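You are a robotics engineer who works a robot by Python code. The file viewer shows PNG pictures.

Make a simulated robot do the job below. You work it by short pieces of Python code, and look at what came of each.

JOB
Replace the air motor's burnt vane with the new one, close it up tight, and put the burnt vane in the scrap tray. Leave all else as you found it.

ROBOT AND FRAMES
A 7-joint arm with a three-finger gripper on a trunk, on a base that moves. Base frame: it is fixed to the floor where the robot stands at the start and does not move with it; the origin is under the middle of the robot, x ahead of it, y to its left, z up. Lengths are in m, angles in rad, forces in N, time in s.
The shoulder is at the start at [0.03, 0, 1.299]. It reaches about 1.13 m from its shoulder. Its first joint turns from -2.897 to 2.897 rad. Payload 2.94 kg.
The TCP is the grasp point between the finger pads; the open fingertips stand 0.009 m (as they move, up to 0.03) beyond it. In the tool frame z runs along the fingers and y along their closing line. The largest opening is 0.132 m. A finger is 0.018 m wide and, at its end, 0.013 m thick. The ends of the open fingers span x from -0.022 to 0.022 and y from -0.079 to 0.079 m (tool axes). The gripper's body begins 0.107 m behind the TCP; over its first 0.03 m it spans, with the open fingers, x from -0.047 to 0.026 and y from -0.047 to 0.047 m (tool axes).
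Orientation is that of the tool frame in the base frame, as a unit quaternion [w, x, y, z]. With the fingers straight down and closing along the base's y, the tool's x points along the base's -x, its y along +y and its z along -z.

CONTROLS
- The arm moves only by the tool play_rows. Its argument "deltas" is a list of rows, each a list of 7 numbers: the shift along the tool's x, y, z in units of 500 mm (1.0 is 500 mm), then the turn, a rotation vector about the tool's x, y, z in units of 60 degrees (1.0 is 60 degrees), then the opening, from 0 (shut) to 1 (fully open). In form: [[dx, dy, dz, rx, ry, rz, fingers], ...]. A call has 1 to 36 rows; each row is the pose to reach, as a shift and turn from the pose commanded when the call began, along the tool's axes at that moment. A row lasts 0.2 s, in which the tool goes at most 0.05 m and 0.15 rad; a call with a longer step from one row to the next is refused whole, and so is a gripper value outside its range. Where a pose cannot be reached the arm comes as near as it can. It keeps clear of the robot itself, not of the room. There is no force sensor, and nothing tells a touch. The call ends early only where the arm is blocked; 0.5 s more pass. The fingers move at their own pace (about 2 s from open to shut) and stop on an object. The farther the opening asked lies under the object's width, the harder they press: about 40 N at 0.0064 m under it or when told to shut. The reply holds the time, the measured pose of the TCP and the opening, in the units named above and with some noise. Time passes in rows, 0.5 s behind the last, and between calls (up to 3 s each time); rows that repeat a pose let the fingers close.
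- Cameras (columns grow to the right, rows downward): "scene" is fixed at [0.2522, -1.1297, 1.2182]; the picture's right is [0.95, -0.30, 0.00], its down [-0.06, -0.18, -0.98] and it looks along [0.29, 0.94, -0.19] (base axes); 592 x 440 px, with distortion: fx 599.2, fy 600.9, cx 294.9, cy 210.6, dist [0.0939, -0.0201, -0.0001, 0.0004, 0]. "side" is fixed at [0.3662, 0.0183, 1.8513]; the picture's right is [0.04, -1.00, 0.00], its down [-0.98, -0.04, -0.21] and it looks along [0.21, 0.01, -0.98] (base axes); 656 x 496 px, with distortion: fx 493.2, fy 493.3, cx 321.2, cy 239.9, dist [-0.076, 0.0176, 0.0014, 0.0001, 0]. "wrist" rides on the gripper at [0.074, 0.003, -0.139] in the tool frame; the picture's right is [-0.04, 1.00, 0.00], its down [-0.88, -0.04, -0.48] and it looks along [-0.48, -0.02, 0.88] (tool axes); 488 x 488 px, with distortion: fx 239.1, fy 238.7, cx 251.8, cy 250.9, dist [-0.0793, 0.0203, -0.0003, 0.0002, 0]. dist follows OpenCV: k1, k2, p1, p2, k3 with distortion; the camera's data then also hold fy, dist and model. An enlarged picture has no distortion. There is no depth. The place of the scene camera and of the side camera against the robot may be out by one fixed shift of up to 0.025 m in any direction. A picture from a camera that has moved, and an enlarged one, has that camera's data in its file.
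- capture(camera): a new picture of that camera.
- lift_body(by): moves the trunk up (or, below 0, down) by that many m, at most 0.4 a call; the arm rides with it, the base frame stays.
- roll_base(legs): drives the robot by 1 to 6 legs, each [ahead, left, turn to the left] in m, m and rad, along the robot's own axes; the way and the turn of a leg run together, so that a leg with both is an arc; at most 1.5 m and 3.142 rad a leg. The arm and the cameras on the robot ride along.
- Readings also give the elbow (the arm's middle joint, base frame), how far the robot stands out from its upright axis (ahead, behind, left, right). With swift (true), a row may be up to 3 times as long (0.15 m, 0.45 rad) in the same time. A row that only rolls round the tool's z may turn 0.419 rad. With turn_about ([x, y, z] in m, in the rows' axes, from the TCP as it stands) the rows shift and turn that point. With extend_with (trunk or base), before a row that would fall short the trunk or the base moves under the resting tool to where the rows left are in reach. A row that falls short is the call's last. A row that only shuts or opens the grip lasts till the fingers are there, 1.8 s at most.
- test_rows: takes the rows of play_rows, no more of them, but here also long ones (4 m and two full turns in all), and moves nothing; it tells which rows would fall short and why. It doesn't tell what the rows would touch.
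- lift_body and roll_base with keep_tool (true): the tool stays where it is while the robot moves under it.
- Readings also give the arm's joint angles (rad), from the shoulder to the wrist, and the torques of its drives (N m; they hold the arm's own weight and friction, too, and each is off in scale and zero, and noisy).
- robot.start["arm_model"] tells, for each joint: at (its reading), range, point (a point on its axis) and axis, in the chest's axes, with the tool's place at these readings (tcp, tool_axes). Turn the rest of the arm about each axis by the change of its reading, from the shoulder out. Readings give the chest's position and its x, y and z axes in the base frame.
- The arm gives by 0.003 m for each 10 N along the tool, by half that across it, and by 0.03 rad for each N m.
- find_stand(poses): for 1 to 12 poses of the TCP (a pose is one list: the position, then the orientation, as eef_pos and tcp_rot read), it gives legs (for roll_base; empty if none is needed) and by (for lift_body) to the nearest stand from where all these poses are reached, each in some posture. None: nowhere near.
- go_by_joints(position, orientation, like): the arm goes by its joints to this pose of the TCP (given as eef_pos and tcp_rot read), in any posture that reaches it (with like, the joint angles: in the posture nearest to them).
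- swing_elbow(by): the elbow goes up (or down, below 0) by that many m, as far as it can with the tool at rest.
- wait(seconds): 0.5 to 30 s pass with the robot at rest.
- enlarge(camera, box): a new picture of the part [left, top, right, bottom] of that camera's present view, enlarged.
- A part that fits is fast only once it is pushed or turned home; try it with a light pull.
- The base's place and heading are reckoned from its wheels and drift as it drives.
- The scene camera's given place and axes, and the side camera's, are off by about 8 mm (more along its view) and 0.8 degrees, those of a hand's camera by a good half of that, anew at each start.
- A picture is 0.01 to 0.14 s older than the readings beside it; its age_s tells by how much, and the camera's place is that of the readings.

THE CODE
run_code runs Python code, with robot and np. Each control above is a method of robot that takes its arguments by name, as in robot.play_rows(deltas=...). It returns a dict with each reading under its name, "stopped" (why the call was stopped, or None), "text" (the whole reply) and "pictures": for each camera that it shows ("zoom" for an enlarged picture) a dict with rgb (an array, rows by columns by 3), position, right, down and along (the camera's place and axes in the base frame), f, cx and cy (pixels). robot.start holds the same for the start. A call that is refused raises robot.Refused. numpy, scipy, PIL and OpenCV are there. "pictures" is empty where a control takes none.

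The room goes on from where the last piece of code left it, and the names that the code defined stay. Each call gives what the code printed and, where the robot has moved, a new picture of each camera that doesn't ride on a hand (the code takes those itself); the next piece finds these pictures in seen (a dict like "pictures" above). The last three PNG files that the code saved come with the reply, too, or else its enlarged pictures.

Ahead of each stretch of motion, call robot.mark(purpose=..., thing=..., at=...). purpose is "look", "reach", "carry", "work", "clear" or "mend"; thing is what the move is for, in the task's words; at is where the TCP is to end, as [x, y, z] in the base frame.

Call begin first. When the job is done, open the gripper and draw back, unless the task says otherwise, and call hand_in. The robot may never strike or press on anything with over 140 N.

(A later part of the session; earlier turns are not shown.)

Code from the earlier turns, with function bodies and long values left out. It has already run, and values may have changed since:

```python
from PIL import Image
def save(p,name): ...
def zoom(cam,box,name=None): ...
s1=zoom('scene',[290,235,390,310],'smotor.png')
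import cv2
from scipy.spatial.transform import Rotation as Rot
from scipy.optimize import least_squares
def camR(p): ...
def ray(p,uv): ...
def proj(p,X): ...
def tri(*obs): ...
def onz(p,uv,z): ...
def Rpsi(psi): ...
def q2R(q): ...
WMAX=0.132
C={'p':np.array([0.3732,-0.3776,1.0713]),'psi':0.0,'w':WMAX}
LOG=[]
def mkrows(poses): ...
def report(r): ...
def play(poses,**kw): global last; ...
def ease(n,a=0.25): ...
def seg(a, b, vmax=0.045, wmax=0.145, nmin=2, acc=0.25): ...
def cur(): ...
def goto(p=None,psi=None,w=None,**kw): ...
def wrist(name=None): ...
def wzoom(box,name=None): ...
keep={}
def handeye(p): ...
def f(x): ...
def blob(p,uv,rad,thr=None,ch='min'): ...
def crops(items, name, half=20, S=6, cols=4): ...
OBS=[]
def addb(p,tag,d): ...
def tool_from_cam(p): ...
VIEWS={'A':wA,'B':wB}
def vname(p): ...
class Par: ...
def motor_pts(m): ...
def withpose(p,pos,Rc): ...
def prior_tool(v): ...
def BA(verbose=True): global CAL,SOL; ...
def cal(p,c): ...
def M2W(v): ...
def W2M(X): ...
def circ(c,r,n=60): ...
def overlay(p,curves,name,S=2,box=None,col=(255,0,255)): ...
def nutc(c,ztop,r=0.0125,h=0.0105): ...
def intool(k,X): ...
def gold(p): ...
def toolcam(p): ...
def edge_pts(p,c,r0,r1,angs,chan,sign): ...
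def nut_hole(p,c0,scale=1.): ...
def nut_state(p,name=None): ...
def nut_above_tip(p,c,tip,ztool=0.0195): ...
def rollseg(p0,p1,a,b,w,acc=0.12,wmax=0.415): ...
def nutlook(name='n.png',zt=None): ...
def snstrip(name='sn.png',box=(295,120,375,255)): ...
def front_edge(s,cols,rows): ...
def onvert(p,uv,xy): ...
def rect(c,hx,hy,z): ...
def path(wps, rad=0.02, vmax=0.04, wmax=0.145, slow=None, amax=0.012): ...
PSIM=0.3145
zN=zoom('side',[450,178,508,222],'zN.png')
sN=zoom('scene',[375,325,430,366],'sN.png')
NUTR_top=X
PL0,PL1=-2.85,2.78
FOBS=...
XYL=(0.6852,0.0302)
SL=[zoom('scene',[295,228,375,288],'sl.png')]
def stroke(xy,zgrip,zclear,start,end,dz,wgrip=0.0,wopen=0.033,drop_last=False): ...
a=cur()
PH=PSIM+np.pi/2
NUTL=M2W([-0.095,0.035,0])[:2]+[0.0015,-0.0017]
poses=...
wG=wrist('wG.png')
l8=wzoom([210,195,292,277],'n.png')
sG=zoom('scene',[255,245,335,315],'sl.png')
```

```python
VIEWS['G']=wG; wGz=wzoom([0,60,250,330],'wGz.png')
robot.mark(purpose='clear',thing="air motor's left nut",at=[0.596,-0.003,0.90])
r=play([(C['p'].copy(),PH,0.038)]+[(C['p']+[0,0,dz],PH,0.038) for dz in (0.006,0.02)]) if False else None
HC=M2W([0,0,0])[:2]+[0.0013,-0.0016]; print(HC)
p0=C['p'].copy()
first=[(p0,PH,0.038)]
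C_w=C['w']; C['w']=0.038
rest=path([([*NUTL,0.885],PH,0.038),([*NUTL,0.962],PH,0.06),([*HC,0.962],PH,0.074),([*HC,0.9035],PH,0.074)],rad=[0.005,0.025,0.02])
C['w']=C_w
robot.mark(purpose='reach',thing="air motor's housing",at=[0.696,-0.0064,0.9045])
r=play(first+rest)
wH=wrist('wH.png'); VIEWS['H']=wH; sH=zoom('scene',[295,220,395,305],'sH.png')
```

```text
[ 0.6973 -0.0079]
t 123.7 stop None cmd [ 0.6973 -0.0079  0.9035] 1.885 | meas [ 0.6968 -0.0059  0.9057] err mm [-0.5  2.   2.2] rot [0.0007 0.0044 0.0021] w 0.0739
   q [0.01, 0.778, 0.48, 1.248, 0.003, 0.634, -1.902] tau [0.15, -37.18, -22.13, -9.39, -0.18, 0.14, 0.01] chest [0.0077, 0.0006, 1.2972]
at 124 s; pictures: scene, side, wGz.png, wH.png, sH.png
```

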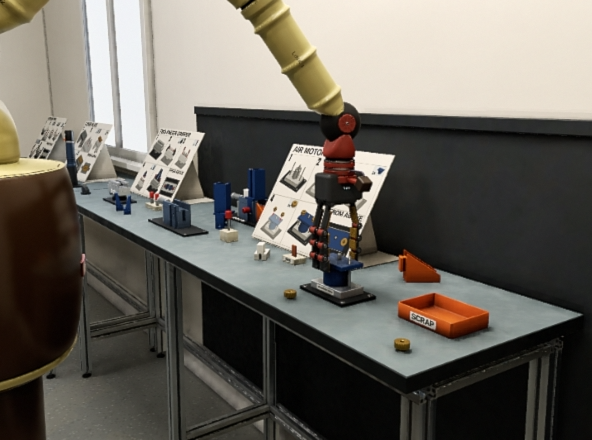

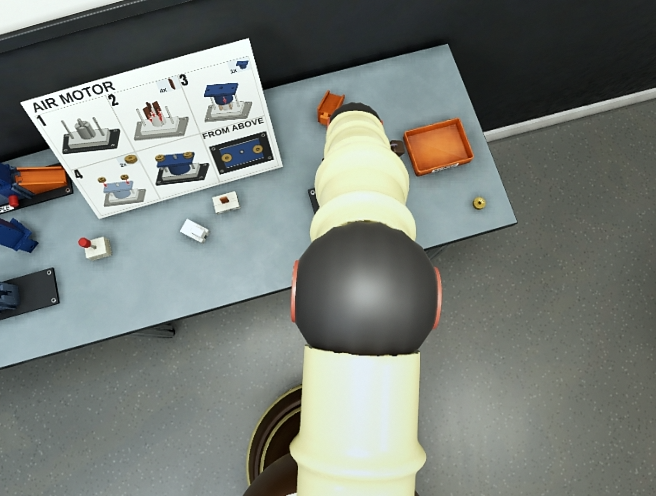

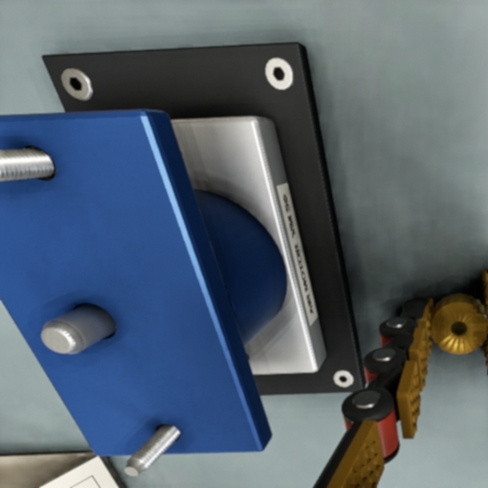

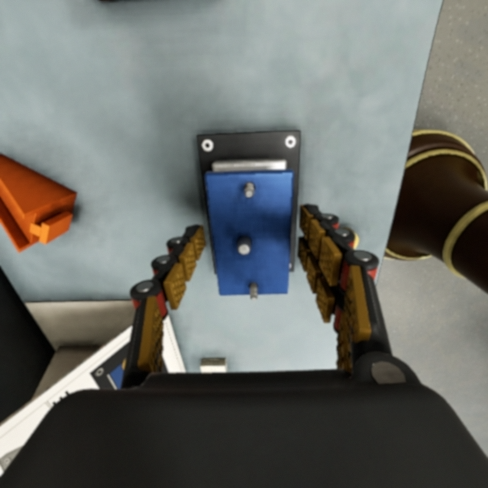

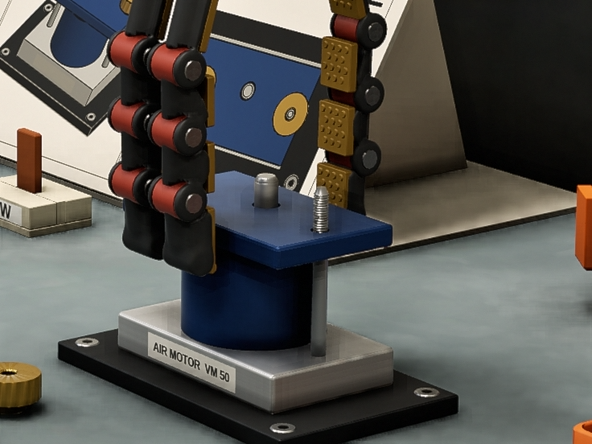

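```python
wHz=wzoom([155,120,345,310],'wHz.png')
c=cal(wHz,'w'); print({k:proj(c,v).round(1) for k,v in CAL['M'].items()})
c=cal(wGz,'w'); print({k:proj(c,v).round(1) for k,v in CAL['M'].items()})
```

```text
{'scrNL': array([335. , 373.6]), 'scrNR': array([345.4,  58.4]), 'scrFL': array([172. , 379.4]), 'scrFR': array([134.5,  67.9]), 'studL': array([252.5, 457.5]), 'studR': array([239.8, 192.7]), 'shaft': array([227.6, 332.4])}
{'scrNL': array([342.9, 378.2]), 'scrNR': array([278.5,  72.3]), 'scrFL': array([199.4, 383.4]), 'scrFR': array([75.1, 82.5]), 'studL': array([129.6, 470.8]), 'studR': array([-47.7, 166.3]), 'shaft': array([ 55.9, 339.2])}
at 124 s; pictures: wHz.png
```

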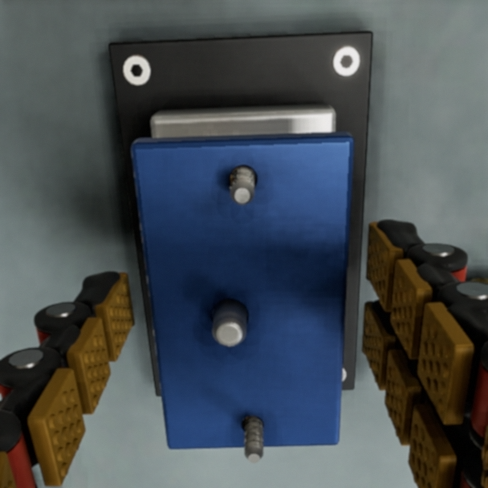

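```python
it=addb(wHz,'w',{'studL':((253.5,458),0,.75),'studR':((241.5,195),7,.75),'shaft':((229,334),12,.75),'scrFR':((136,70),15,.5),'scrNR':((346,61),15,.5)})
it+=addb(wGz,'w',{'scrNL':((343,379),10,.5),'scrNR':((279,73),15,.5),'scrFR':((76,83),0,.4),'studL':((131,472),0,0),'shaft':((56,340),0,0)})
NF=[('w',wHz,'H',(1,.013),1,'p1',(440,249)),('w',wHz,'H',(1,0),-1,'p1',(59,309.5)),('w',wHz,'H',(1,0),-1,'p2',(26,358)),
('scene',sH,'H',(1,0),-1,'p1',(371,159)),('scene',sH,'H',(1,0),-1,'p2',(374,96)),('scene',sH,'H',(1,0),-1,'p3',(376,32)),('scene',sH,'H',(1,.013),1,'p1',(194,204)),('scene',sH,'H',(1,.013),1,'p2',(194,137)),('scene',sH,'H',(1,.013),1,'p3',(194,71)),
('scene',sG,'G',(1,0),-1,'p1',(345,242)),('scene',sG,'G',(1,0),-1,'p2',(347,163)),('scene',sG,'G',(1,0),-1,'p3',(350,86)),('scene',sG,'G',(1,.013),1,'p1',(243,280)),('scene',sG,'G',(1,.013),1,'p2',(241,200)),('scene',sG,'G',(1,.013),1,'p3',(239,119)),
('w',l8,'G',(1,0),-1,'p1',(29,251.5)),('w',l8,'G',(1,.013),1,'p1',(462,125))]
FOBS+=NF
crops(it+[(o[1],o[6],[o[6]]) for o in NF],'c.png',half=20,S=3,cols=9)
BA(True)
print('lid centre in tool',intool('H',M2W([0,0,0.0657])))
t,R=CAL['T']['H']; print('yaw err',Rot.from_matrix(R@Rpsi(CAL['m'][3]+np.pi/2).T).as_rotvec())
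```

```text
cost 46.326846470785384
shift [0.0113 0.0022 0.0022] +- [0.0057 0.0058 0.0063]
sidet [ 0.0021  0.0042 -0.0049] +- [0.0056 0.0059 0.0059]
sider [ 0.008  -0.0003  0.003 ] +- [0.002  0.0023 0.0022]
scenet [ 0.0009 -0.0035  0.0057] +- [0.0056 0.006  0.0059]
scener [-0.0019 -0.0008  0.0091] +- [0.0015 0.0013 0.0018]
het [ 0.0024  0.0009 -0.0039] +- [0.0004 0.0002 0.0023]
her [ 0.0013  0.0056 -0.0019] +- [0.0009 0.0012 0.0015]
m [ 0.6959 -0.0061  0.8243  0.3157  0.0361  0.0631  0.0401  0.0001  0.0827  0.0054  0.0777 -0.    ] +- [0.0004 0.0004 0.0023 0.0016 0.0001 0.0002 0.0002 0.0001 0.0003 0.0001 0.0003 0.0001]
a [0.0104] +- [0.0001]
vtA [-0.0005  0.0002 -0.0006] +- [0.0004 0.0005 0.0006]
vrA [-0.0001 -0.0005  0.0002] +- [0.0011 0.0011 0.001 ]
vtB [-0.0007  0.0002  0.0001] +- [0.0004 0.0004 0.0004]
vrB [-0.0001 -0.0002  0.0001] +- [0.001 0.001 0.001]
vtC [ 0.0005  0.0002 -0.0001] +- [0.0004 0.0004 0.0004]
vrC [0.0002 0.0008 0.0005] +- [0.001  0.0011 0.001 ]
vtD [-0.0003 -0.0007 -0.0002] +- [0.0004 0.0004 0.0005]
vrD [ 0.0001 -0.0001 -0.001 ] +- [0.0011 0.0011 0.0012]
vtF [0.0004 0.0005 0.0005] +- [0.0004 0.0004 0.0004]
vrF [-0.0005 -0.0001  0.0002] +- [0.0011 0.0011 0.001 ]
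vtG [-0.      0.     -0.0002] +- [0.0005 0.0004 0.0005]
vrG [ 0.     -0.0001  0.    ] +- [0.0011 0.001  0.001 ]
vtH [ 0.0005 -0.0004  0.0005] +- [0.0004 0.0004 0.0004]
vrH [0.     0.0003 0.    ] +- [0.0011 0.001  0.001 ]
p1B [0.0329 0.0032] +- [0.0002 0.0022]
p2B [ 0.0335 -0.023 ] +- [0.0002 0.0022]
p1A [0.038  0.0029] +- [0.0002 0.0022]
p2A [ 0.0387 -0.023 ] +- [0.0003 0.0023]
p3A [ 0.0393 -0.0488] +- [0.0002 0.0022]
p3B [ 0.0339 -0.0492] +- [0.0004 0.0022]
tipB [0.0202 0.03  ] +- [0.0003 0.0023]
tipA [0.0254 0.0314] +- [0.0003 0.0023]
p1C [0.031  0.0024] +- [0.0003 0.0022]
p2C [ 0.0318 -0.0234] +- [0.0002 0.0022]
p3C [ 0.0324 -0.0488] +- [0.0002 0.0022]
p1D [0.0241 0.0021] +- [0.0002 0.0023]
p2D [ 0.0251 -0.0235] +- [0.0002 0.0023]
p3D [ 0.0257 -0.0495] +- [0.0002 0.0022]
p1F [0.0303 0.0027] +- [0.0002 0.0023]
p2F [ 0.0306 -0.0228] +- [0.0003 0.0023]
p3F [ 0.0313 -0.0489] +- [0.0002 0.0022]
p1H [0.0499 0.0005] +- [0.0003 0.0022]
p2H [ 0.0502 -0.0254] +- [0.0003 0.0022]
p3H [ 0.0508 -0.0513] +- [0.0004 0.0022]
p1G [0.0242 0.0021] +- [0.0001 0.0022]
p2G [ 0.025 -0.024] +- [0.0003 0.0022]
p3G [ 0.0258 -0.0498] +- [0.0003 0.0022]
  res ('w', 'H', 'shaft') [-4.1 -0.9]
studL [0.6836 0.0321 0.907 ]
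studR [ 0.7085 -0.0442  0.907 ]
shaft [ 0.7011 -0.0045  0.902 ]
A true-cmd [-1.6363  1.8992  3.146 ] true-meas [-0.5363 -0.4008 -1.854 ] true-cam [-0.4119  0.8197  0.7467]
B true-cmd [-0.9675  1.7152  0.643 ] true-meas [-0.9675  0.5152 -0.657 ] true-cam [-0.3328 -0.181   0.78  ]
C true-cmd [-1.8331  1.3321  0.8284] true-meas [ 0.0669  1.1321 -0.3716] true-cam [ 0.8858 -0.7307  0.2354]
D true-cmd [-0.9163  2.3598  2.1102] true-meas [-0.8163 -1.1402 -1.0898] true-cam [ 0.2348 -0.2938  0.609 ]
F true-cmd [-2.0402  1.7609  0.9609] true-meas [ 0.8598  0.5609 -0.1391] true-cam [-0.1494  0.3607  1.0594]
G true-cmd [-0.8388  1.1532  1.1618] true-meas [-0.9687 -0.0959 -0.5382] true-cam [0.9597 0.1161 0.1871]
H true-cmd [-0.739   1.5192  1.8822] true-meas [-0.1982 -0.4356 -0.3178] true-cam [ 1.2722 -0.3282  1.3476]
lid centre in tool [-0.4011  0.4782 15.3497]
yaw err [0.0006 0.0051 0.0014]
at 124 s; pictures: c.png
```

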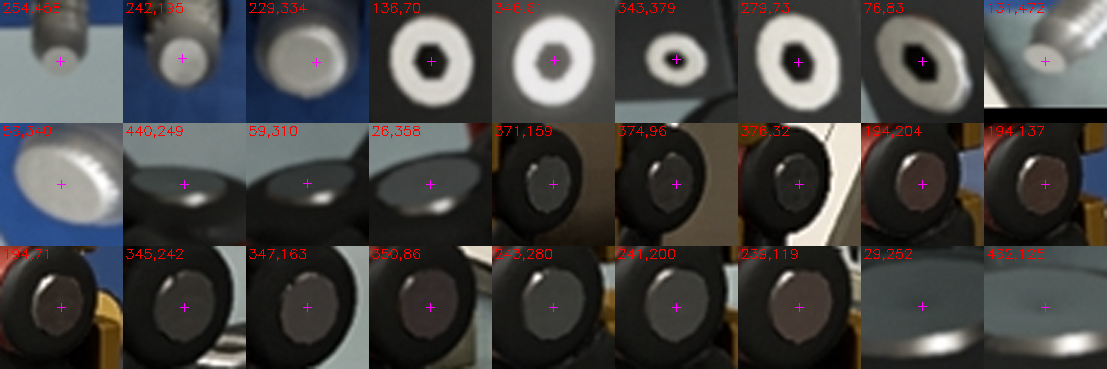

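```python
OBS[:]=[o for o in OBS if not(o[1] is wHz and o[2]=='shaft')]
WH=0.052
robot.mark(purpose='carry',thing="air motor's housing",at=[0.696,-0.0064,0.985])
p0=C['p'].copy()
dzs=[0.002,0.005,0.009,0.014,0.02,0.027,0.035,0.044,0.054,0.064,0.072,0.077,0.079]
r=play([(p0,PH,WH)]+[(p0+[0,0,d],PH,WH) for d in dzs])
wI=wrist('wI.png'); VIEWS['I']=wI; wIz=wzoom([155,120,345,310],'wIz.png'); sI=zoom('scene',[290,215,400,305],'sI.png')
```

```text
t 127.7 stop None cmd [ 0.6973 -0.0079  0.9825] 1.885 | meas [ 0.6957 -0.0056  0.9853] err mm [-1.6  2.3  2.8] rot [-0.0009  0.0056  0.0021] w 0.0575
   q [0.009, 0.653, 0.454, 1.307, -0.002, 0.724, -1.895] tau [0.92, -36.98, -23.43, -10.14, -0.05, 0.06, 0.0] chest [0.0077, 0.0006, 1.2972]
at 128 s; pictures: scene, side, wI.png, wIz.png, sI.png
```

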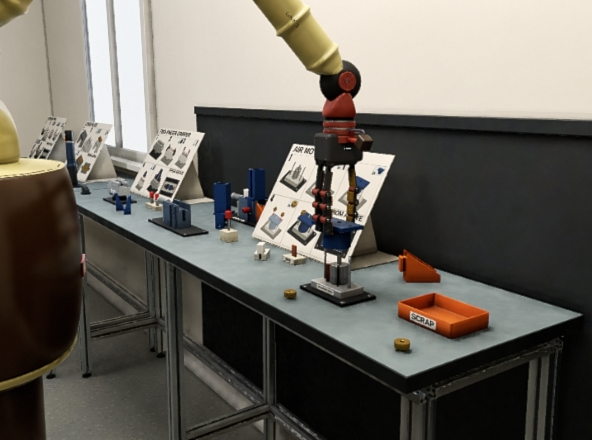

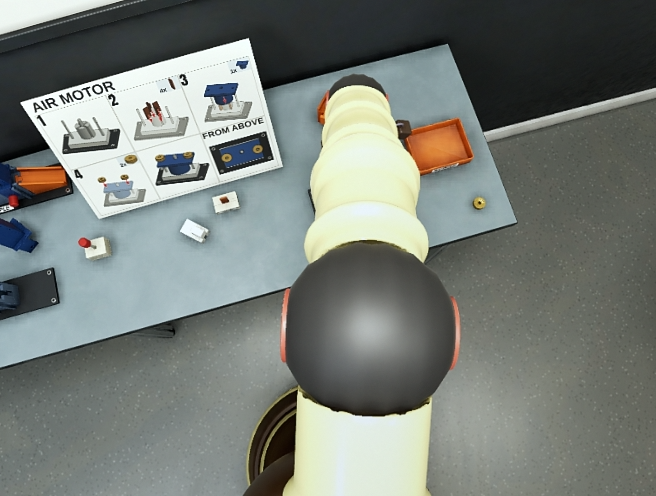

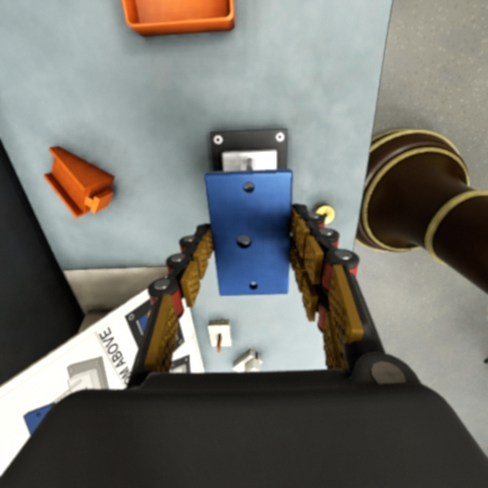

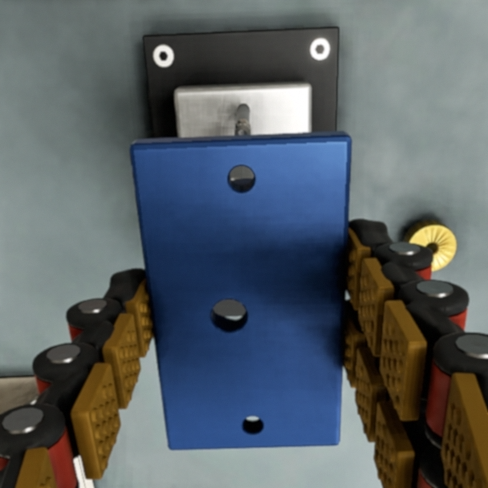

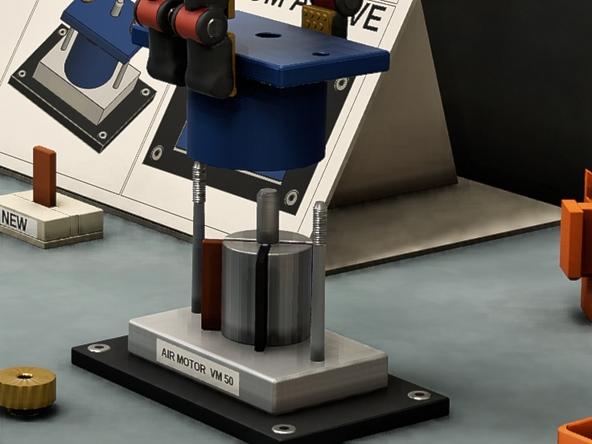

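```python
cs1=cal(s1,'scene'); print(onvert(cs1,(302,341),M2W([-0.029,-0.05,0])),onvert(cs1,(436,311),M2W([0.029,-0.05,0])),onvert(cs1,(308,431),M2W([-0.0445,-0.0715,0])))
print('table by nut',tri((cal(zN,'side'),(333.5,283)),(cal(sN,'scene'),(292,176)))[0])
sIr=zoom('scene',[310,245,370,295])
HP=M2W([-0.055,0.145,0])[:2]+[0.001,-0.0015]; print(HP)
robot.mark(purpose='carry',thing="air motor's housing",at=[HP[0],HP[1],0.883])
poses=path([([*HP,0.985],PH,WH),([*HP,0.8855],PH,WH)],rad=[0.04],vmax=0.03,amax=0.008,slow=(0.005,0.002))
print(len(poses)); r=play(poses)
sJ=zoom('scene',[240,225,340,305],'sJ.png'); dJ=zoom('side',[310,160,385,220],'dJ.png'); wJ=wrist('wJ.png')
```

```text
[ 0.6836 -0.0625  0.8386] [ 0.7399 -0.045   0.8383] [ 0.6763 -0.088   0.8165]
table by nut [ 0.699  -0.297   0.8315]
[0.5996 0.1132]
12
t 130.5 stop None cmd [0.5996 0.1132 0.8855] 1.885 | meas [0.5978 0.1164 0.887 ] err mm [-1.8  3.2  1.5] rot [-0.0009  0.0056  0.0021] w 0.0575
   q [-0.199, 0.632, 0.609, 1.45, 0.0, 0.45, -1.689] tau [-0.53, -34.87, -20.96, -7.46, -0.02, -0.05, 0.02] chest [0.0073, 0.0017, 1.2985]
at 131 s; pictures: scene, side, sJ.png, dJ.png, wJ.png
```

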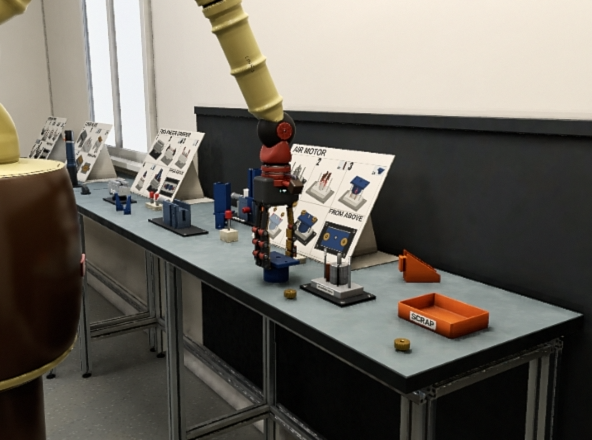

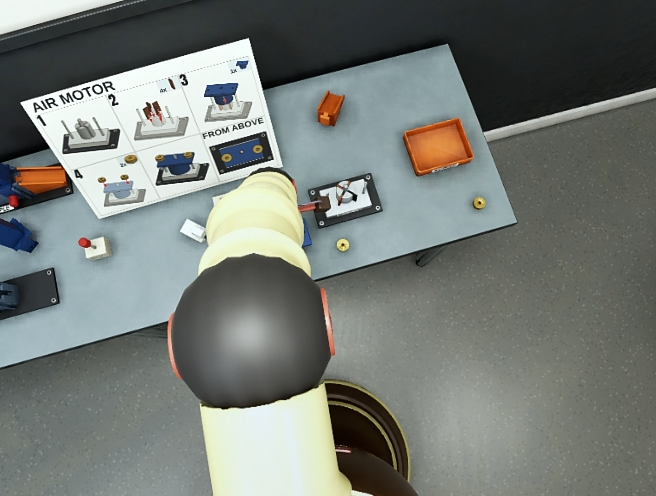

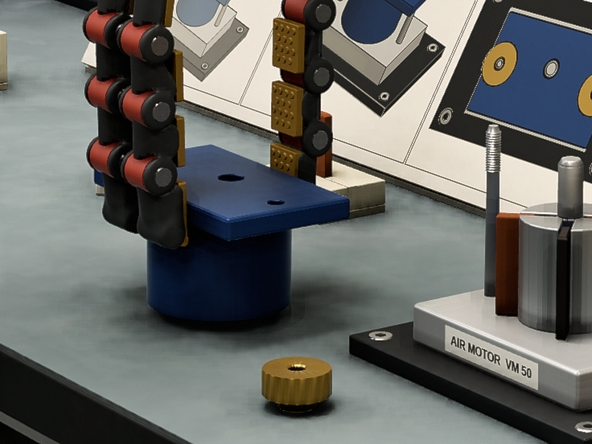

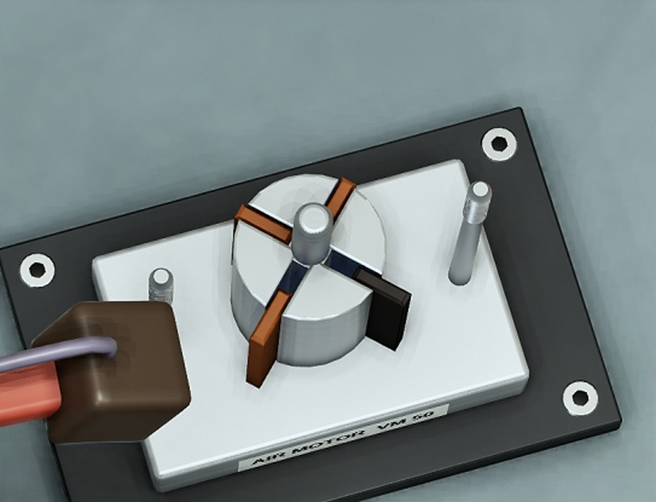

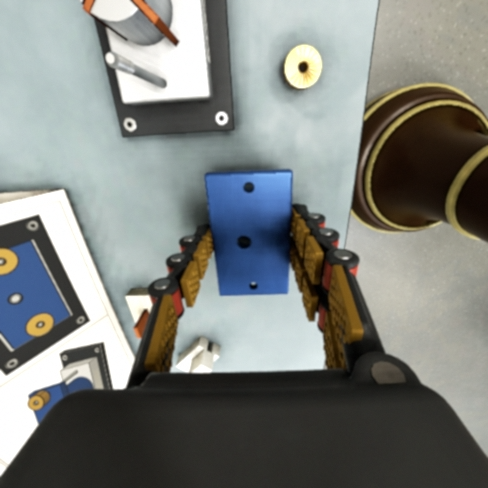

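```python
dR=zoom('side',[325,170,369,210],'dR.png'); print(dR['f'],dR['rgb'].shape)
sR=zoom('scene',[315,248,363,292],'sR.png'); print(sR['f'])
wJz=wzoom([70,0,250,150],'wJz.png'); VIEWS['J']=wJ
```

```text
6155.9 (502, 656, 3)
6073.9
at 131 s; pictures: dR.png, sR.png, wJz.png
```

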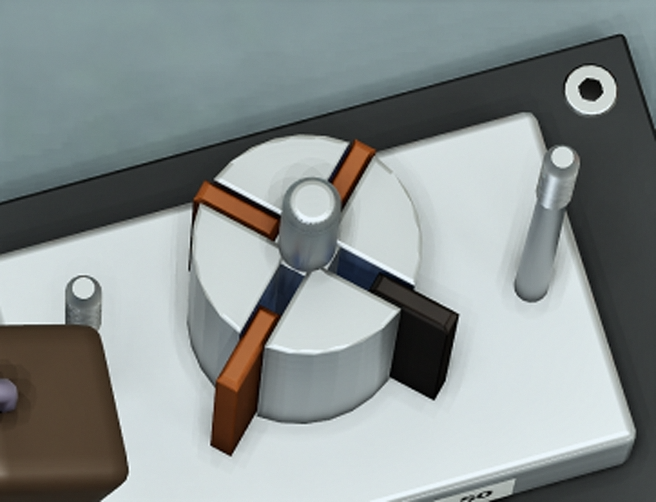

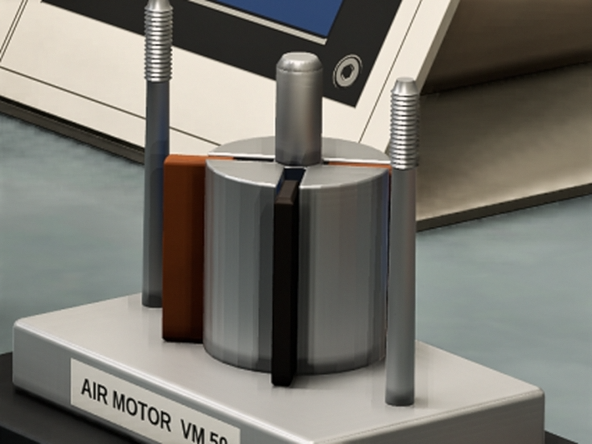

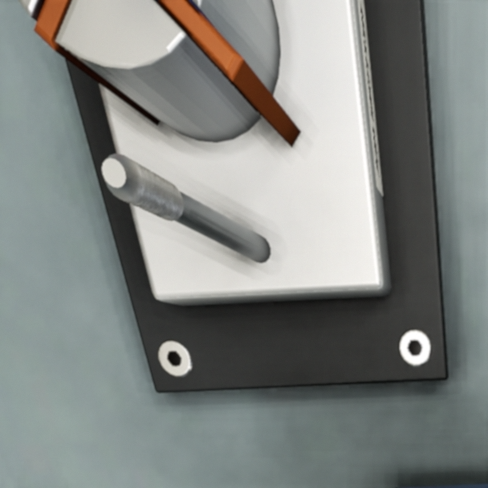

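```python
it=addb(wJz,'w',{'studL':((113,173),13,.75),'scrFL':((175,358),17,.5),'scrNL':((415,348),17,.5)})
it+=addb(dJ,'side',{'studL':((162,277),7,.7),'studR':((481,190),7,.75),'shaft':((312,218),12,.8),'scrFL':((38,270),17,.5),'scrFR':((498,144),17,.5),'scrNR':((580,398),17,.5)})
crops(it,'c.png',half=22,S=3,cols=9)
BA(False); print(CAL['m'],CAL['het'])
cR,csR=cal(dR,'side'),cal(sR,'scene')
for n,o in {'brown top outer':[(cR,(226,386)),(csR,(166,156))],'brown bottom outer':[(cR,(220,450)),(csR,(165,341))],'burnt top outer':[(cR,(453,324)),(csR,(284,203))],'burnt bottom outer':[(cR,(440,391)),(csR,(282,387))]}.items():
    X,e=tri(*o); print(n,X,W2M(X),e)
crops([(dR,(415,308)),(dR,(245,350)),(dR,(235,205)),(dR,(350,170))],'c2.png',half=60,S=4,cols=2)
```

```text
[ 0.6959 -0.0061  0.8243  0.3156  0.0361  0.0631  0.0401  0.0001  0.0828  0.0055  0.0776 -0.    ] [ 0.0763  0.0039 -0.1429]
brown top outer [0.6768 0.008  0.8797] [-0.0138  0.0194  0.0554] [0.0003, 0.0003]
brown bottom outer [0.6773 0.0081 0.8399] [-0.0133  0.0192  0.0156] [0.0, 0.0]
burnt top outer [ 0.6889 -0.0289  0.8791] [-0.0138 -0.0195  0.0548] [0.0002, 0.0002]
burnt bottom outer [ 0.6891 -0.0291  0.8405] [-0.0137 -0.0198  0.0162] [0.0001, 0.0001]
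at 131 s; pictures: c.png, c2.png
```

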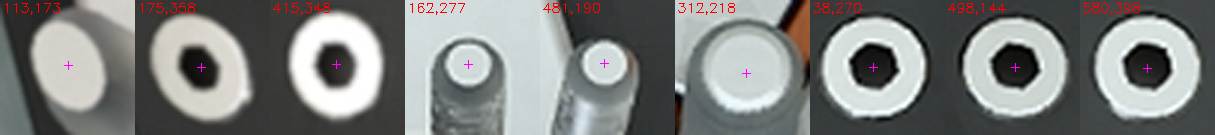

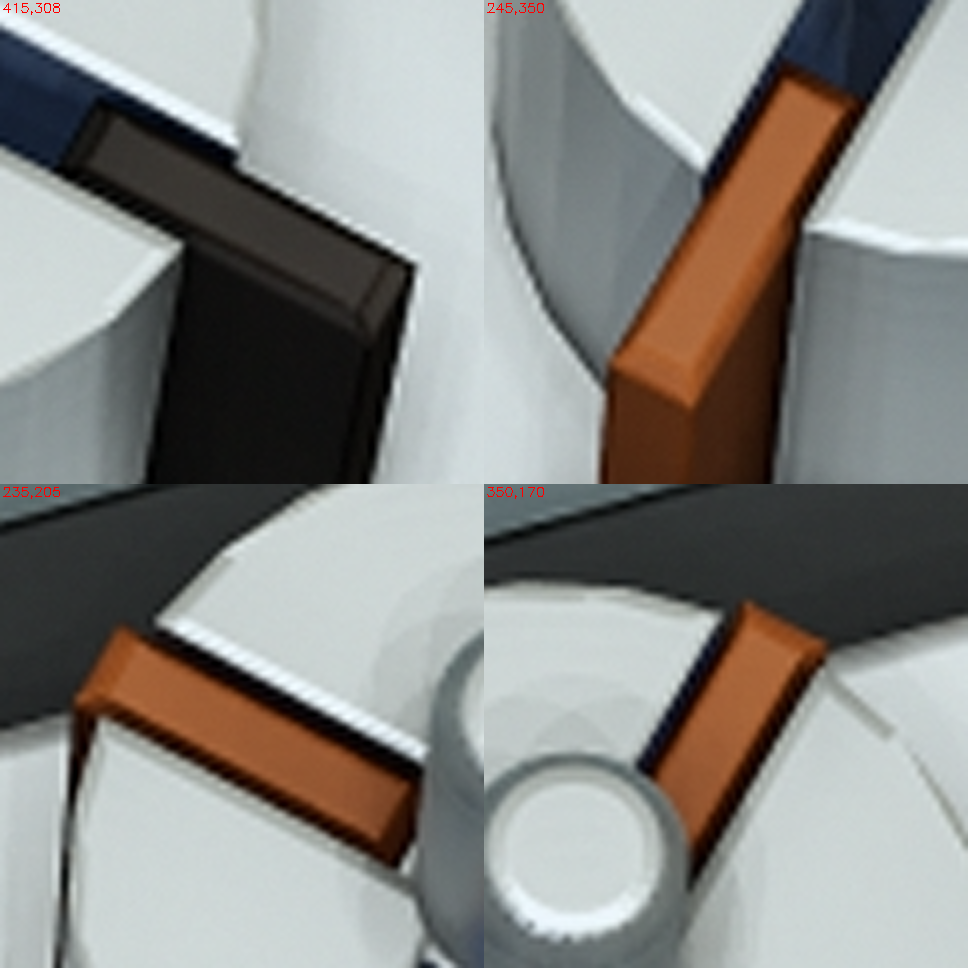

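```python
def rectify(p,o,ex,ey,ru,rv,res=0.00006,grid=0.005,name=None,curves=[]):
    u=np.arange(ru[0],ru[1],res); v=np.arange(rv[1],rv[0],-res); U,V=np.meshgrid(u,v)
    X=np.array(o)+U.reshape(-1,1)*np.array(ex)+V.reshape(-1,1)*np.array(ey); q=proj(p,X).astype(np.float32)
    im=cv2.remap(np.asarray(p['rgb']).astype(np.uint8),q[:,0].reshape(U.shape),q[:,1].reshape(U.shape),cv2.INTER_CUBIC)
    raw=im.copy()
    px=lambda a,b:(int(round((a-ru[0])/res)),int(round((rv[1]-b)/res)))
    if grid:
        for a in np.arange(np.ceil(ru[0]/grid),ru[1]/grid)*grid:
            cv2.putText(im,f'{a*1e3:.0f}',(px(a,0)[0]-6,12),cv2.FONT_HERSHEY_SIMPLEX,0.4,(255,0,0),1)
            for b in np.arange(np.ceil(rv[0]/grid),rv[1]/grid)*grid:
                cv2.drawMarker(im,px(a,b),(0,200,0),cv2.MARKER_CROSS,7,1)
                cv2.putText(im,f'{b*1e3:.0f}',(2,px(0,b)[1]+4),cv2.FONT_HERSHEY_SIMPLEX,0.4,(255,0,0),1)
    for c in curves: cv2.polylines(im,[np.array([px(*x) for x in c],np.int32)],False,(255,0,255),1,cv2.LINE_AA)
    if name: Image.fromarray(im).save(name)
    return im,raw
SH=CAL['M']['shaft'].copy(); ZR=0.8797
AV=CAL['m'][3]+np.pi+np.pi/4   # outward direction of the burnt vane's slot
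ER=np.array([np.cos(AV),np.sin(AV),0]); ET=np.array([-np.sin(AV),np.cos(AV),0]); print(SH,AV,ER,ET)
rectify(cR,[SH[0],SH[1],ZR],ER,ET,(-0.025,0.035),(-0.032,0.024),name='o1.png',curves=[circ([0,0,0],0.0195)[:,:2]]);
for k in('studL','studR'): d=CAL['M'][k]-SH; print(k,d@ER,d@ET)
cz3,cs3=cal(keep['vane_side'],'side'),cal(keep['vane_scene'],'scene')
save(cz3,'v1.png'); save(cs3,'v2.png')
```

```text
[ 0.7011 -0.0044  0.9019] 4.24256539516543 [-0.4527 -0.8916  0.    ] [ 0.8916 -0.4527  0.    ]
studL -0.02459577638451471 -0.032135704454067104
studR 0.03210944824370847 0.0245695201741562
at 131 s; pictures: o1.png, v1.png, v2.png
```

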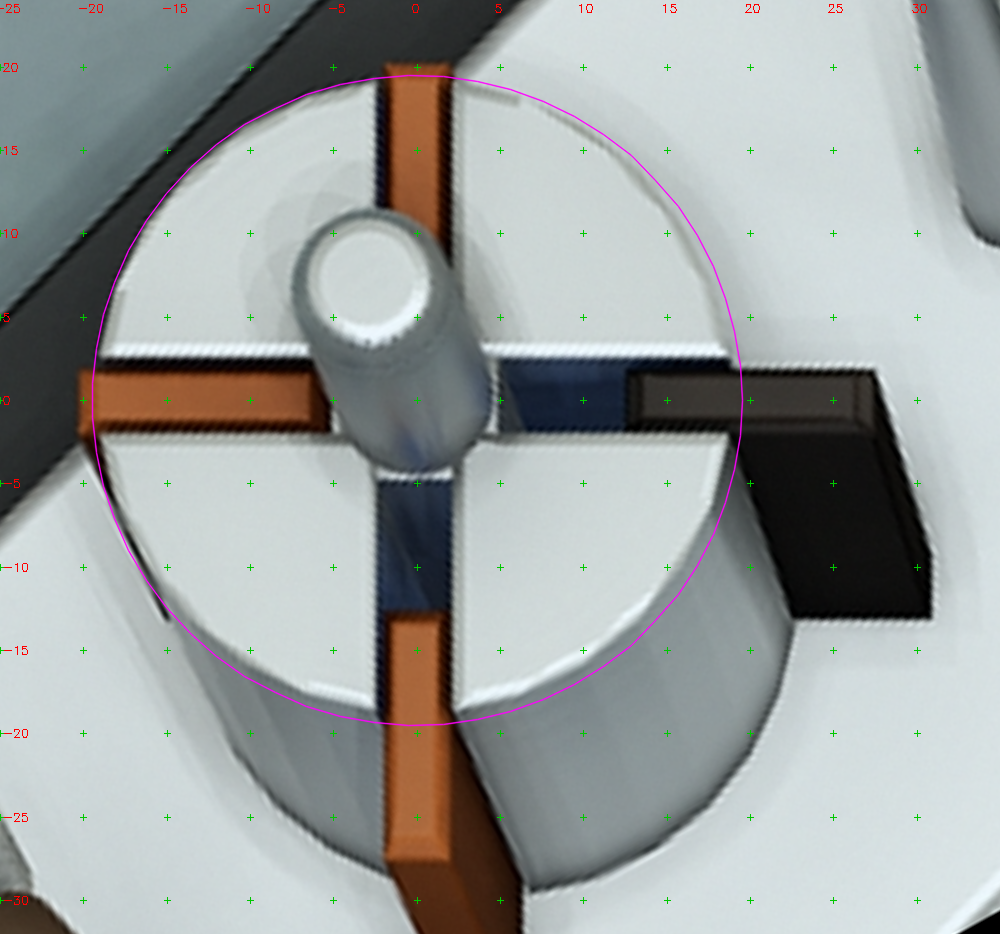

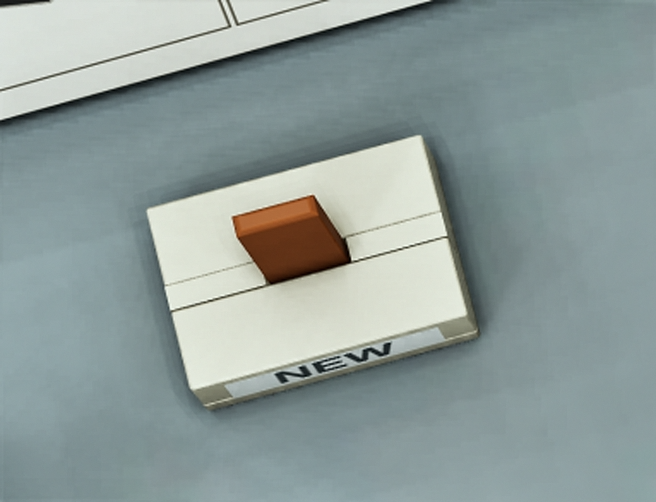

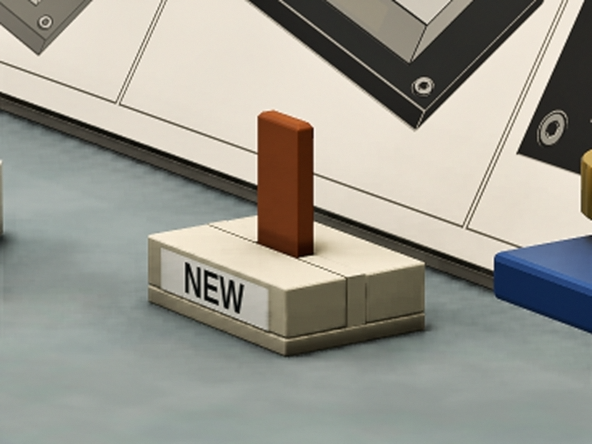

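```python
AM=robot.start['arm_model']; AXS=np.array(AM['axis']); AXS/=np.linalg.norm(AXS,axis=1)[:,None]; PTS=np.array(AM['point']); Q0=np.array(AM['at']); RNG=np.array(AM['range'])
CH=np.array([0.0077,0.0006,1.2972]); CHR=Rot.from_rotvec([0,0.0056,0]).as_matrix()
def fk(q,allp=False):
    R=np.eye(3); t=np.zeros(3); J=[]
    for i in range(7):
        J.append(CH+CHR@(R@PTS[i]+t))
        Ri=Rot.from_rotvec(AXS[i]*(q[i]-Q0[i])).as_matrix(); t=t+R@(PTS[i]-Ri@PTS[i]); R=R@Ri
    p=CH+CHR@(R@np.array(AM['tcp'])+t); Rt=CHR@R@np.array(AM['tool_axes']).T
    return (p,Rt,np.array(J)) if allp else (p,Rt)
def ik(p,R,q0,wreg=0.02):
    q0=np.array(q0,float)
    def f(q):
        a,b=fk(q); return np.r_[(a-p)*10,Rot.from_matrix(b@R.T).as_rotvec()*2,(q-q0)*wreg]
    s=least_squares(f,q0); return s.x,np.linalg.norm(s.fun[:6])
print(fk(last['joint angles'])[0],last['eef_pos'])
EZ=np.array([0,0,1.])
def Rside(al):
    z=-ER*np.cos(al)-EZ*np.sin(al); y=ET; return np.c_[np.cross(y,z),y,z]
AL=np.radians(9)
tip=np.array([SH[0],SH[1],0.866])+ER*0.022; pg=tip-Rside(AL)[:,2]*0.03; print(pg)
for q0 in([0.3,0.8,0.6,1.2,1.2,1.5,1.5],[0.3,0.8,0.6,1.2,-1.2,-1.5,-1.5],[0.3,0.8,0.6,1.2,-1.2,1.5,1.5],[0.3,0.8,0.6,1.2,1.2,-1.5,-1.5]):
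    q,e=ik(pg,Rside(AL),q0); print(q.round(2),round(e,4))
r=play([(C['p']+[0,0,-0.002],PH,WH),(C['p']+[0,0,-0.0038],PH,WH)])
sK=zoom('scene',[240,225,340,305],'sK.png'); wKz=wzoom([155,120,345,310],'wKz.png')
```

```text
[0.5957 0.1158 0.8886] [0.5978, 0.1164, 0.887]
[ 0.6777 -0.0504  0.8707]
[0.5  1.15 0.74 0.86 1.48 1.44 0.39] 0.0003
[ 0.5   1.15  0.74  0.85 -1.66 -1.44 -2.75] 0.0003
[0.5  1.14 0.78 0.82 1.48 1.44 0.41] 0.0007
[ 0.5   1.17  0.7   0.89 -1.66 -1.44 -2.76] 0.0006
t 131.2 stop None cmd [0.5996 0.1132 0.8817] 1.885 | meas [0.599  0.1156 0.8839] err mm [-0.6  2.4  2.2] rot [-0.0009  0.0056  0.0021] w 0.0575
   q [-0.199, 0.637, 0.609, 1.445, 0.0, 0.449, -1.689] tau [0.41, -34.2, -20.99, -7.86, -0.07, 0.04, 0.05] chest [0.0072, 0.0017, 1.2984]
at 131 s; pictures: scene, side, sK.png, wKz.png
```

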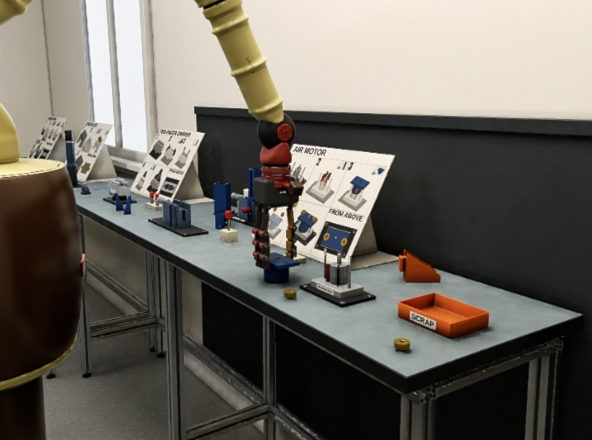

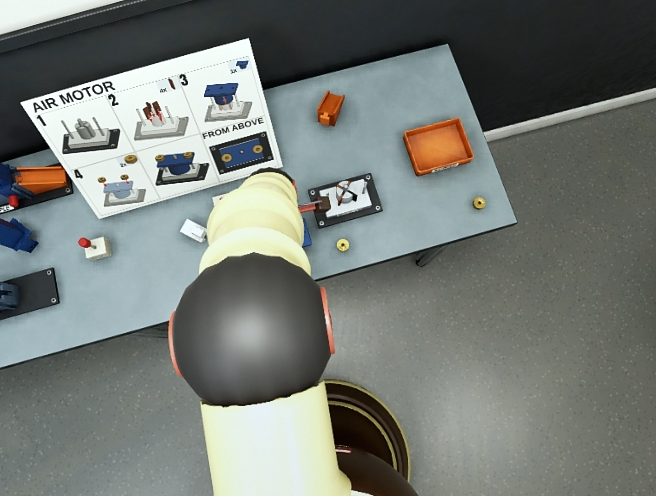

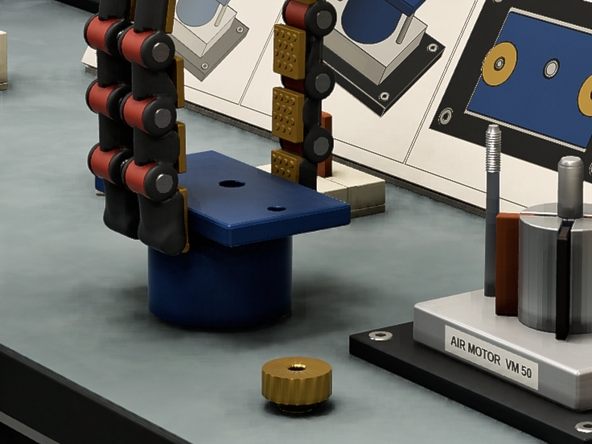

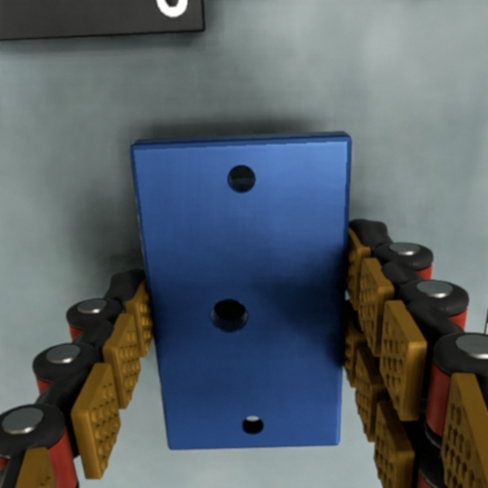

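```python
C['R']=Rpsi(C['psi'])
def mkrowsR(poses):
    R0=C['R']; rows=[]; prev=np.zeros(3)
    for p,R,w in poses:
        d=R0.T@(np.array(p)-C['p'])/0.5; v=Rot.from_matrix(R0.T@R).as_rotvec(); n=np.linalg.norm(v)
        if n>1e-6:
            alt=v*(1-2*np.pi/n)
            if np.linalg.norm(alt-prev)<np.linalg.norm(v-prev): v=alt
        prev=v; rows.append([*map(float,d),*map(float,v/(np.pi/3)),float(np.clip(w/WMAX,0,1))])
    return rows
def report(r):
    R=q2R(r['tcp_rot']); e=Rot.from_matrix(R@C['R'].T).as_rotvec()
    print('t',r['time_s'],'stop',r['stopped'],'cmd',C['p'],'| meas',np.array(r['eef_pos']),'err mm',np.round((np.array(r['eef_pos'])-C['p'])*1000,1),'rot',e,'w',r['gripper_width'])
    print('   q',r['joint angles'],'tau',r['joint torques'],'chest',r['chest position'])
def play(poses,**kw):
    global last
    gen=np.ndim(poses[0][1])==2
    r=robot.play_rows(deltas=mkrowsR(poses) if gen else mkrows(poses),**kw)
    p,o,w=poses[-1]; C.update(p=np.array(p,float),w=float(w))
    if gen: C['R']=np.array(o); C['psi']=None
    else: C['psi']=float(o); C['R']=Rpsi(o)
    last=r; LOG.append((dict(C),{k:v for k,v in r.items() if k!='pictures'})); report(r)
    if r['stopped']: print(r['text'])
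    return r
def pathR(wps,Rf,rad=0.02,vmax=0.04,wmax=0.14,slow=(0.006,0.004),amax=0.012,u0=0.):
    # wps: (p,u,w); Rf(u): orientation
    W=[np.r_[C['p'],u0,C['w']]]+[np.r_[np.array(p,float),u,w] for p,u,w in wps]
    pts=[W[0]]; rads=np.broadcast_to(rad,(max(len(W)-2,1),))
    for i in range(1,len(W)-1):
        a,b,c=W[i-1],W[i],W[i+1]; la=np.linalg.norm((b-a)[:3]); lc=np.linalg.norm((c-b)[:3])
        A=b+(a-b)*min(0.5,rads[i-1]/max(la,1e-6)); B=b+(c-b)*min(0.5,rads[i-1]/max(lc,1e-6))
        pts+=list(np.linspace(pts[-1],A,50)[1:]); t=np.linspace(0,1,50)[1:,None]; pts+=list((1-t)**2*A+2*t*(1-t)*b+t*t*B)
    pts+=list(np.linspace(pts[-1],W[-1],50)[1:]); X=np.array(pts)
    Rs=Rot.from_matrix(np.array([Rf(u) for u in X[:,3]])); da=(Rs[1:]*Rs[:-1].inv()).magnitude()
    ds=np.linalg.norm(np.diff(X[:,:3],axis=0),axis=1); s=np.r_[0,np.cumsum(ds)]; sm=(s[1:]+s[:-1])/2
    v=np.minimum(vmax,np.minimum(np.sqrt(slow[0]**2+2*amax*sm),np.sqrt(slow[1]**2+2*amax*0.6*(s[-1]-sm))))
    T=np.r_[0,np.cumsum(np.maximum(ds/v,da/wmax))]; n=max(1,int(np.ceil(T[-1])))
    tt=np.linspace(0,T[-1],n+1)[1:]; Y=np.array([np.interp(tt,T,X[:,j]) for j in range(5)]).T
    return [(y[:3],Rf(y[3]),y[4]) for y in Y]
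def jointRf(Ra,Rb,qa,qb):
    qa,qb=np.array(qa),np.array(qb); ea=Rot.from_matrix(Ra@fk(qa)[1].T).as_rotvec(); eb=Rot.from_matrix(Rb@fk(qb)[1].T).as_rotvec()
    return lambda u: Rot.from_rotvec(ea*(1-u)+eb*u).as_matrix()@fk(qa+(qb-qa)*u)[1]
def gpts(w):
    g=lambda xs,ys,zs:np.array(np.meshgrid(xs,ys,zs)).reshape(3,-1).T
    h=w/2
    return np.vstack([g([-.009,0,.009],[-h,-h-.0135],[.03,.02,.012]),g([-.0104,.0104],[-h,-h-.02],np.linspace(.008,-.055,8)),g([-.022,-.004,.004,.022],[h,h+.0135],[.03,.02,.012]),g([-.0234,0,.0234],[h,h+.02],np.linspace(.008,-.055,8)),
      g(np.linspace(-.05,.03,5),np.linspace(-.05,.05,5),np.linspace(-.107,-.2,5)),g([.055,.1],[-.02,.02],[-.12,-.17]),g([-.055,0,.055],[-.055,0,.055],[-.22,-.27,-.32])])
def sd_box(X,c,h): d=np.abs(X-c)-h; return np.linalg.norm(np.maximum(d,0),axis=1)+np.minimum(d.max(1),0)
def sd_cyl(X,c,r,z0,z1):
    d=np.c_[np.linalg.norm(X[:,:2]-c[:2],axis=1)-r,np.abs(X[:,2]-(z0+z1)/2)-(z1-z0)/2]; return np.linalg.norm(np.maximum(d,0),axis=1)+np.minimum(d.max(1),0)
def clear(poses,skip=()):
    best={}; z0=CAL['m'][2]
    for i,(p,R,w) in enumerate(poses):
        R=R if np.ndim(R)==2 else Rpsi(R); X=np.array(p)+[-.001,.0017,.0012]+gpts(max(w,0.004))@R.T; Mx=W2M(X); Mx[:,2]=X[:,2]
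        D={'table':sd_box(Mx,[0.15,0.6,0.8],[0.297,0.95,0.017]),'plate':sd_box(Mx,[0,0,0.82],[.0445,.0715,.005]),'block':sd_box(Mx,[0,0,0.83],[.029,.05,.0087]),
           'rotor':sd_cyl(X,SH,.019,.83,ZR),'shaft':sd_cyl(X,SH,.0045,.83,.902),'studL':sd_cyl(X,CAL['M']['studL'],.003,.83,.907),'studR':sd_cyl(X,CAL['M']['studR'],.003,.83,.907),
           'housing':sd_box(Mx,[-0.055,0.145,0.843],[.029,.05,.026]),'nutL':sd_cyl(X,np.array([.5955,-.003]),.013,.81,.832),'nutR':sd_cyl(X,NUTR_top,.013,.81,.832),
           'tray':sd_box(Mx,[0.057,-0.235,0.83],[.05,.066,.018]),'holder':sd_box(Mx,[0.062,0.247,0.824],[.018,.025,.007]),'white':sd_box(Mx,[0.016,0.327,0.835],[.035,.035,.025])}
        nb=np.array([-0.259,0,0.155]); nb/=np.linalg.norm(nb); db=(Mx-[0.11,0,0.817])@nb
        D['board']=np.hypot(np.maximum(db,0),np.maximum(np.maximum(0.11-Mx[:,1],Mx[:,2]-1.08),0))
        for k,d in D.items():
            if k not in skip and (k not in best or d.min()<best[k][0]): best[k]=(round(float(d.min())*1e3,1)/1e3,i)
    print({k:(round(v[0]*1e3,1),v[1]) for k,v in best.items()})
RS=Rside(AL); OFF=np.array([-0.001,0.0017,0.0012])
pre=np.array([SH[0],SH[1],0.866])+ER*0.022-RS[:,2]*(0.03+0.028)-OFF
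qa=np.array(last['joint angles']); qb,_=ik(pre,RS,[0.5,1.15,0.74,0.86,1.48,1.44,0.39])
Rf=jointRf(C['R'],RS,qa,qb)
p0=C['p'].copy(); Cw=C['w']; C['w']=0.074
rest=pathR([(p0+[0,0,0.035],0,0.074),(p0+[0.0,-0.01,0.085],0.05,0.074),([0.625,-0.06,0.965],0.65,0.02),(pre-RS[:,2]*0.035+[0,0,0.01],0.98,0.011),(pre,1,0.011)],Rf,rad=[0.01,0.035,0.05,0.02])
C['w']=Cw
poses=[(p0,C['R'],0.074)]+rest; print(len(poses)); clear(poses)
q=qa
for p,R,w in poses[::3]+[poses[-1]]: q,e=ik(p,R,q); print(p,q.round(2),round(w,3))
print(robot.test_rows(deltas=mkrowsR(poses[:36]))['text'])
```

```text
33
{'table': (25.4, 32), 'plate': (23.7, 32), 'block': (10.0, 32), 'rotor': (29.6, 32), 'shaft': (42.0, 32), 'studL': (48.7, 9), 'studR': (12.2, 32), 'housing': (7.9, 0), 'nutL': (68.8, 32), 'nutR': (70.6, 30), 'tray': (95.4, 31), 'holder': (86.2, 0), 'white': (137.3, 0), 'board': (116.6, 0)}
[0.5996 0.1132 0.8817] [-0.19  0.65  0.61  1.44  0.    0.45 -1.7 ] 0.074
[0.5997 0.1066 0.9472] [-0.17  0.55  0.57  1.48  0.04  0.57 -1.62] 0.074
[0.6031 0.0815 0.9654] [-0.09  0.58  0.52  1.44  0.15  0.73 -1.39] 0.067
[0.6072 0.0548 0.9662] [ 0.    0.65  0.48  1.38  0.26  0.86 -1.16] 0.058
[0.6114 0.0275 0.9659] [ 0.1   0.72  0.44  1.33  0.38  0.98 -0.92] 0.049
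[ 0.6157 -0.0002  0.9656] [ 0.2   0.79  0.42  1.29  0.5   1.09 -0.69] 0.04
[ 0.6203 -0.028   0.9641] [ 0.3   0.86  0.39  1.26  0.63  1.18 -0.47] 0.031
[ 0.6261 -0.0529  0.956 ] [ 0.4   0.94  0.38  1.23  0.78  1.26 -0.25] 0.023
[ 0.6333 -0.0743  0.9397] [ 0.48  1.03  0.38  1.21  0.96  1.32 -0.04] 0.018
[ 0.6421 -0.0919  0.9144] [0.55 1.14 0.38 1.18 1.16 1.38 0.15] 0.014
[ 0.6571 -0.0946  0.883 ] [0.58 1.27 0.39 1.15 1.39 1.45 0.31] 0.011
[ 0.6662 -0.0768  0.8739] [0.55 1.29 0.39 1.14 1.45 1.45 0.32] 0.011
every row is in reach
at 131 s; pictures: scene, side
```

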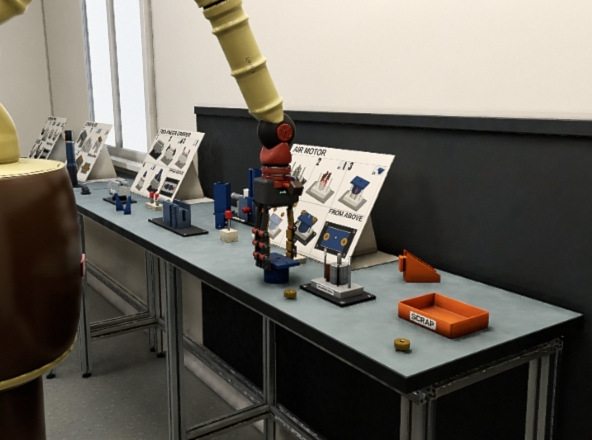

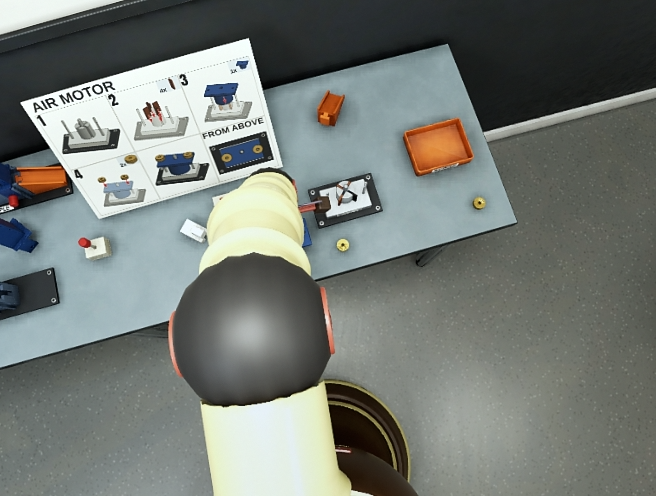

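```python
robot.mark(purpose='reach',thing='burnt vane',at=[float(x) for x in pg])
r=play(poses)
wL=wrist('wL.png'); VIEWS['L']=wL
dL=zoom('side',[320,160,430,245],'dL.png')
```

```text
t 139.5 stop None cmd [ 0.6662 -0.0768  0.8739] | meas [ 0.667  -0.0749  0.8749] err mm [0.8 1.9 1. ] rot [ 0.0005 -0.0007  0.0003] w 0.0115
   q [0.543, 1.257, 0.428, 1.145, 1.456, 1.443, 0.309] tau [0.03, -37.4, -17.52, -4.81, 0.67, 2.26, -0.12] chest [0.008, -0.0026, 1.2978]
at 140 s; pictures: scene, side, wL.png, dL.png
```

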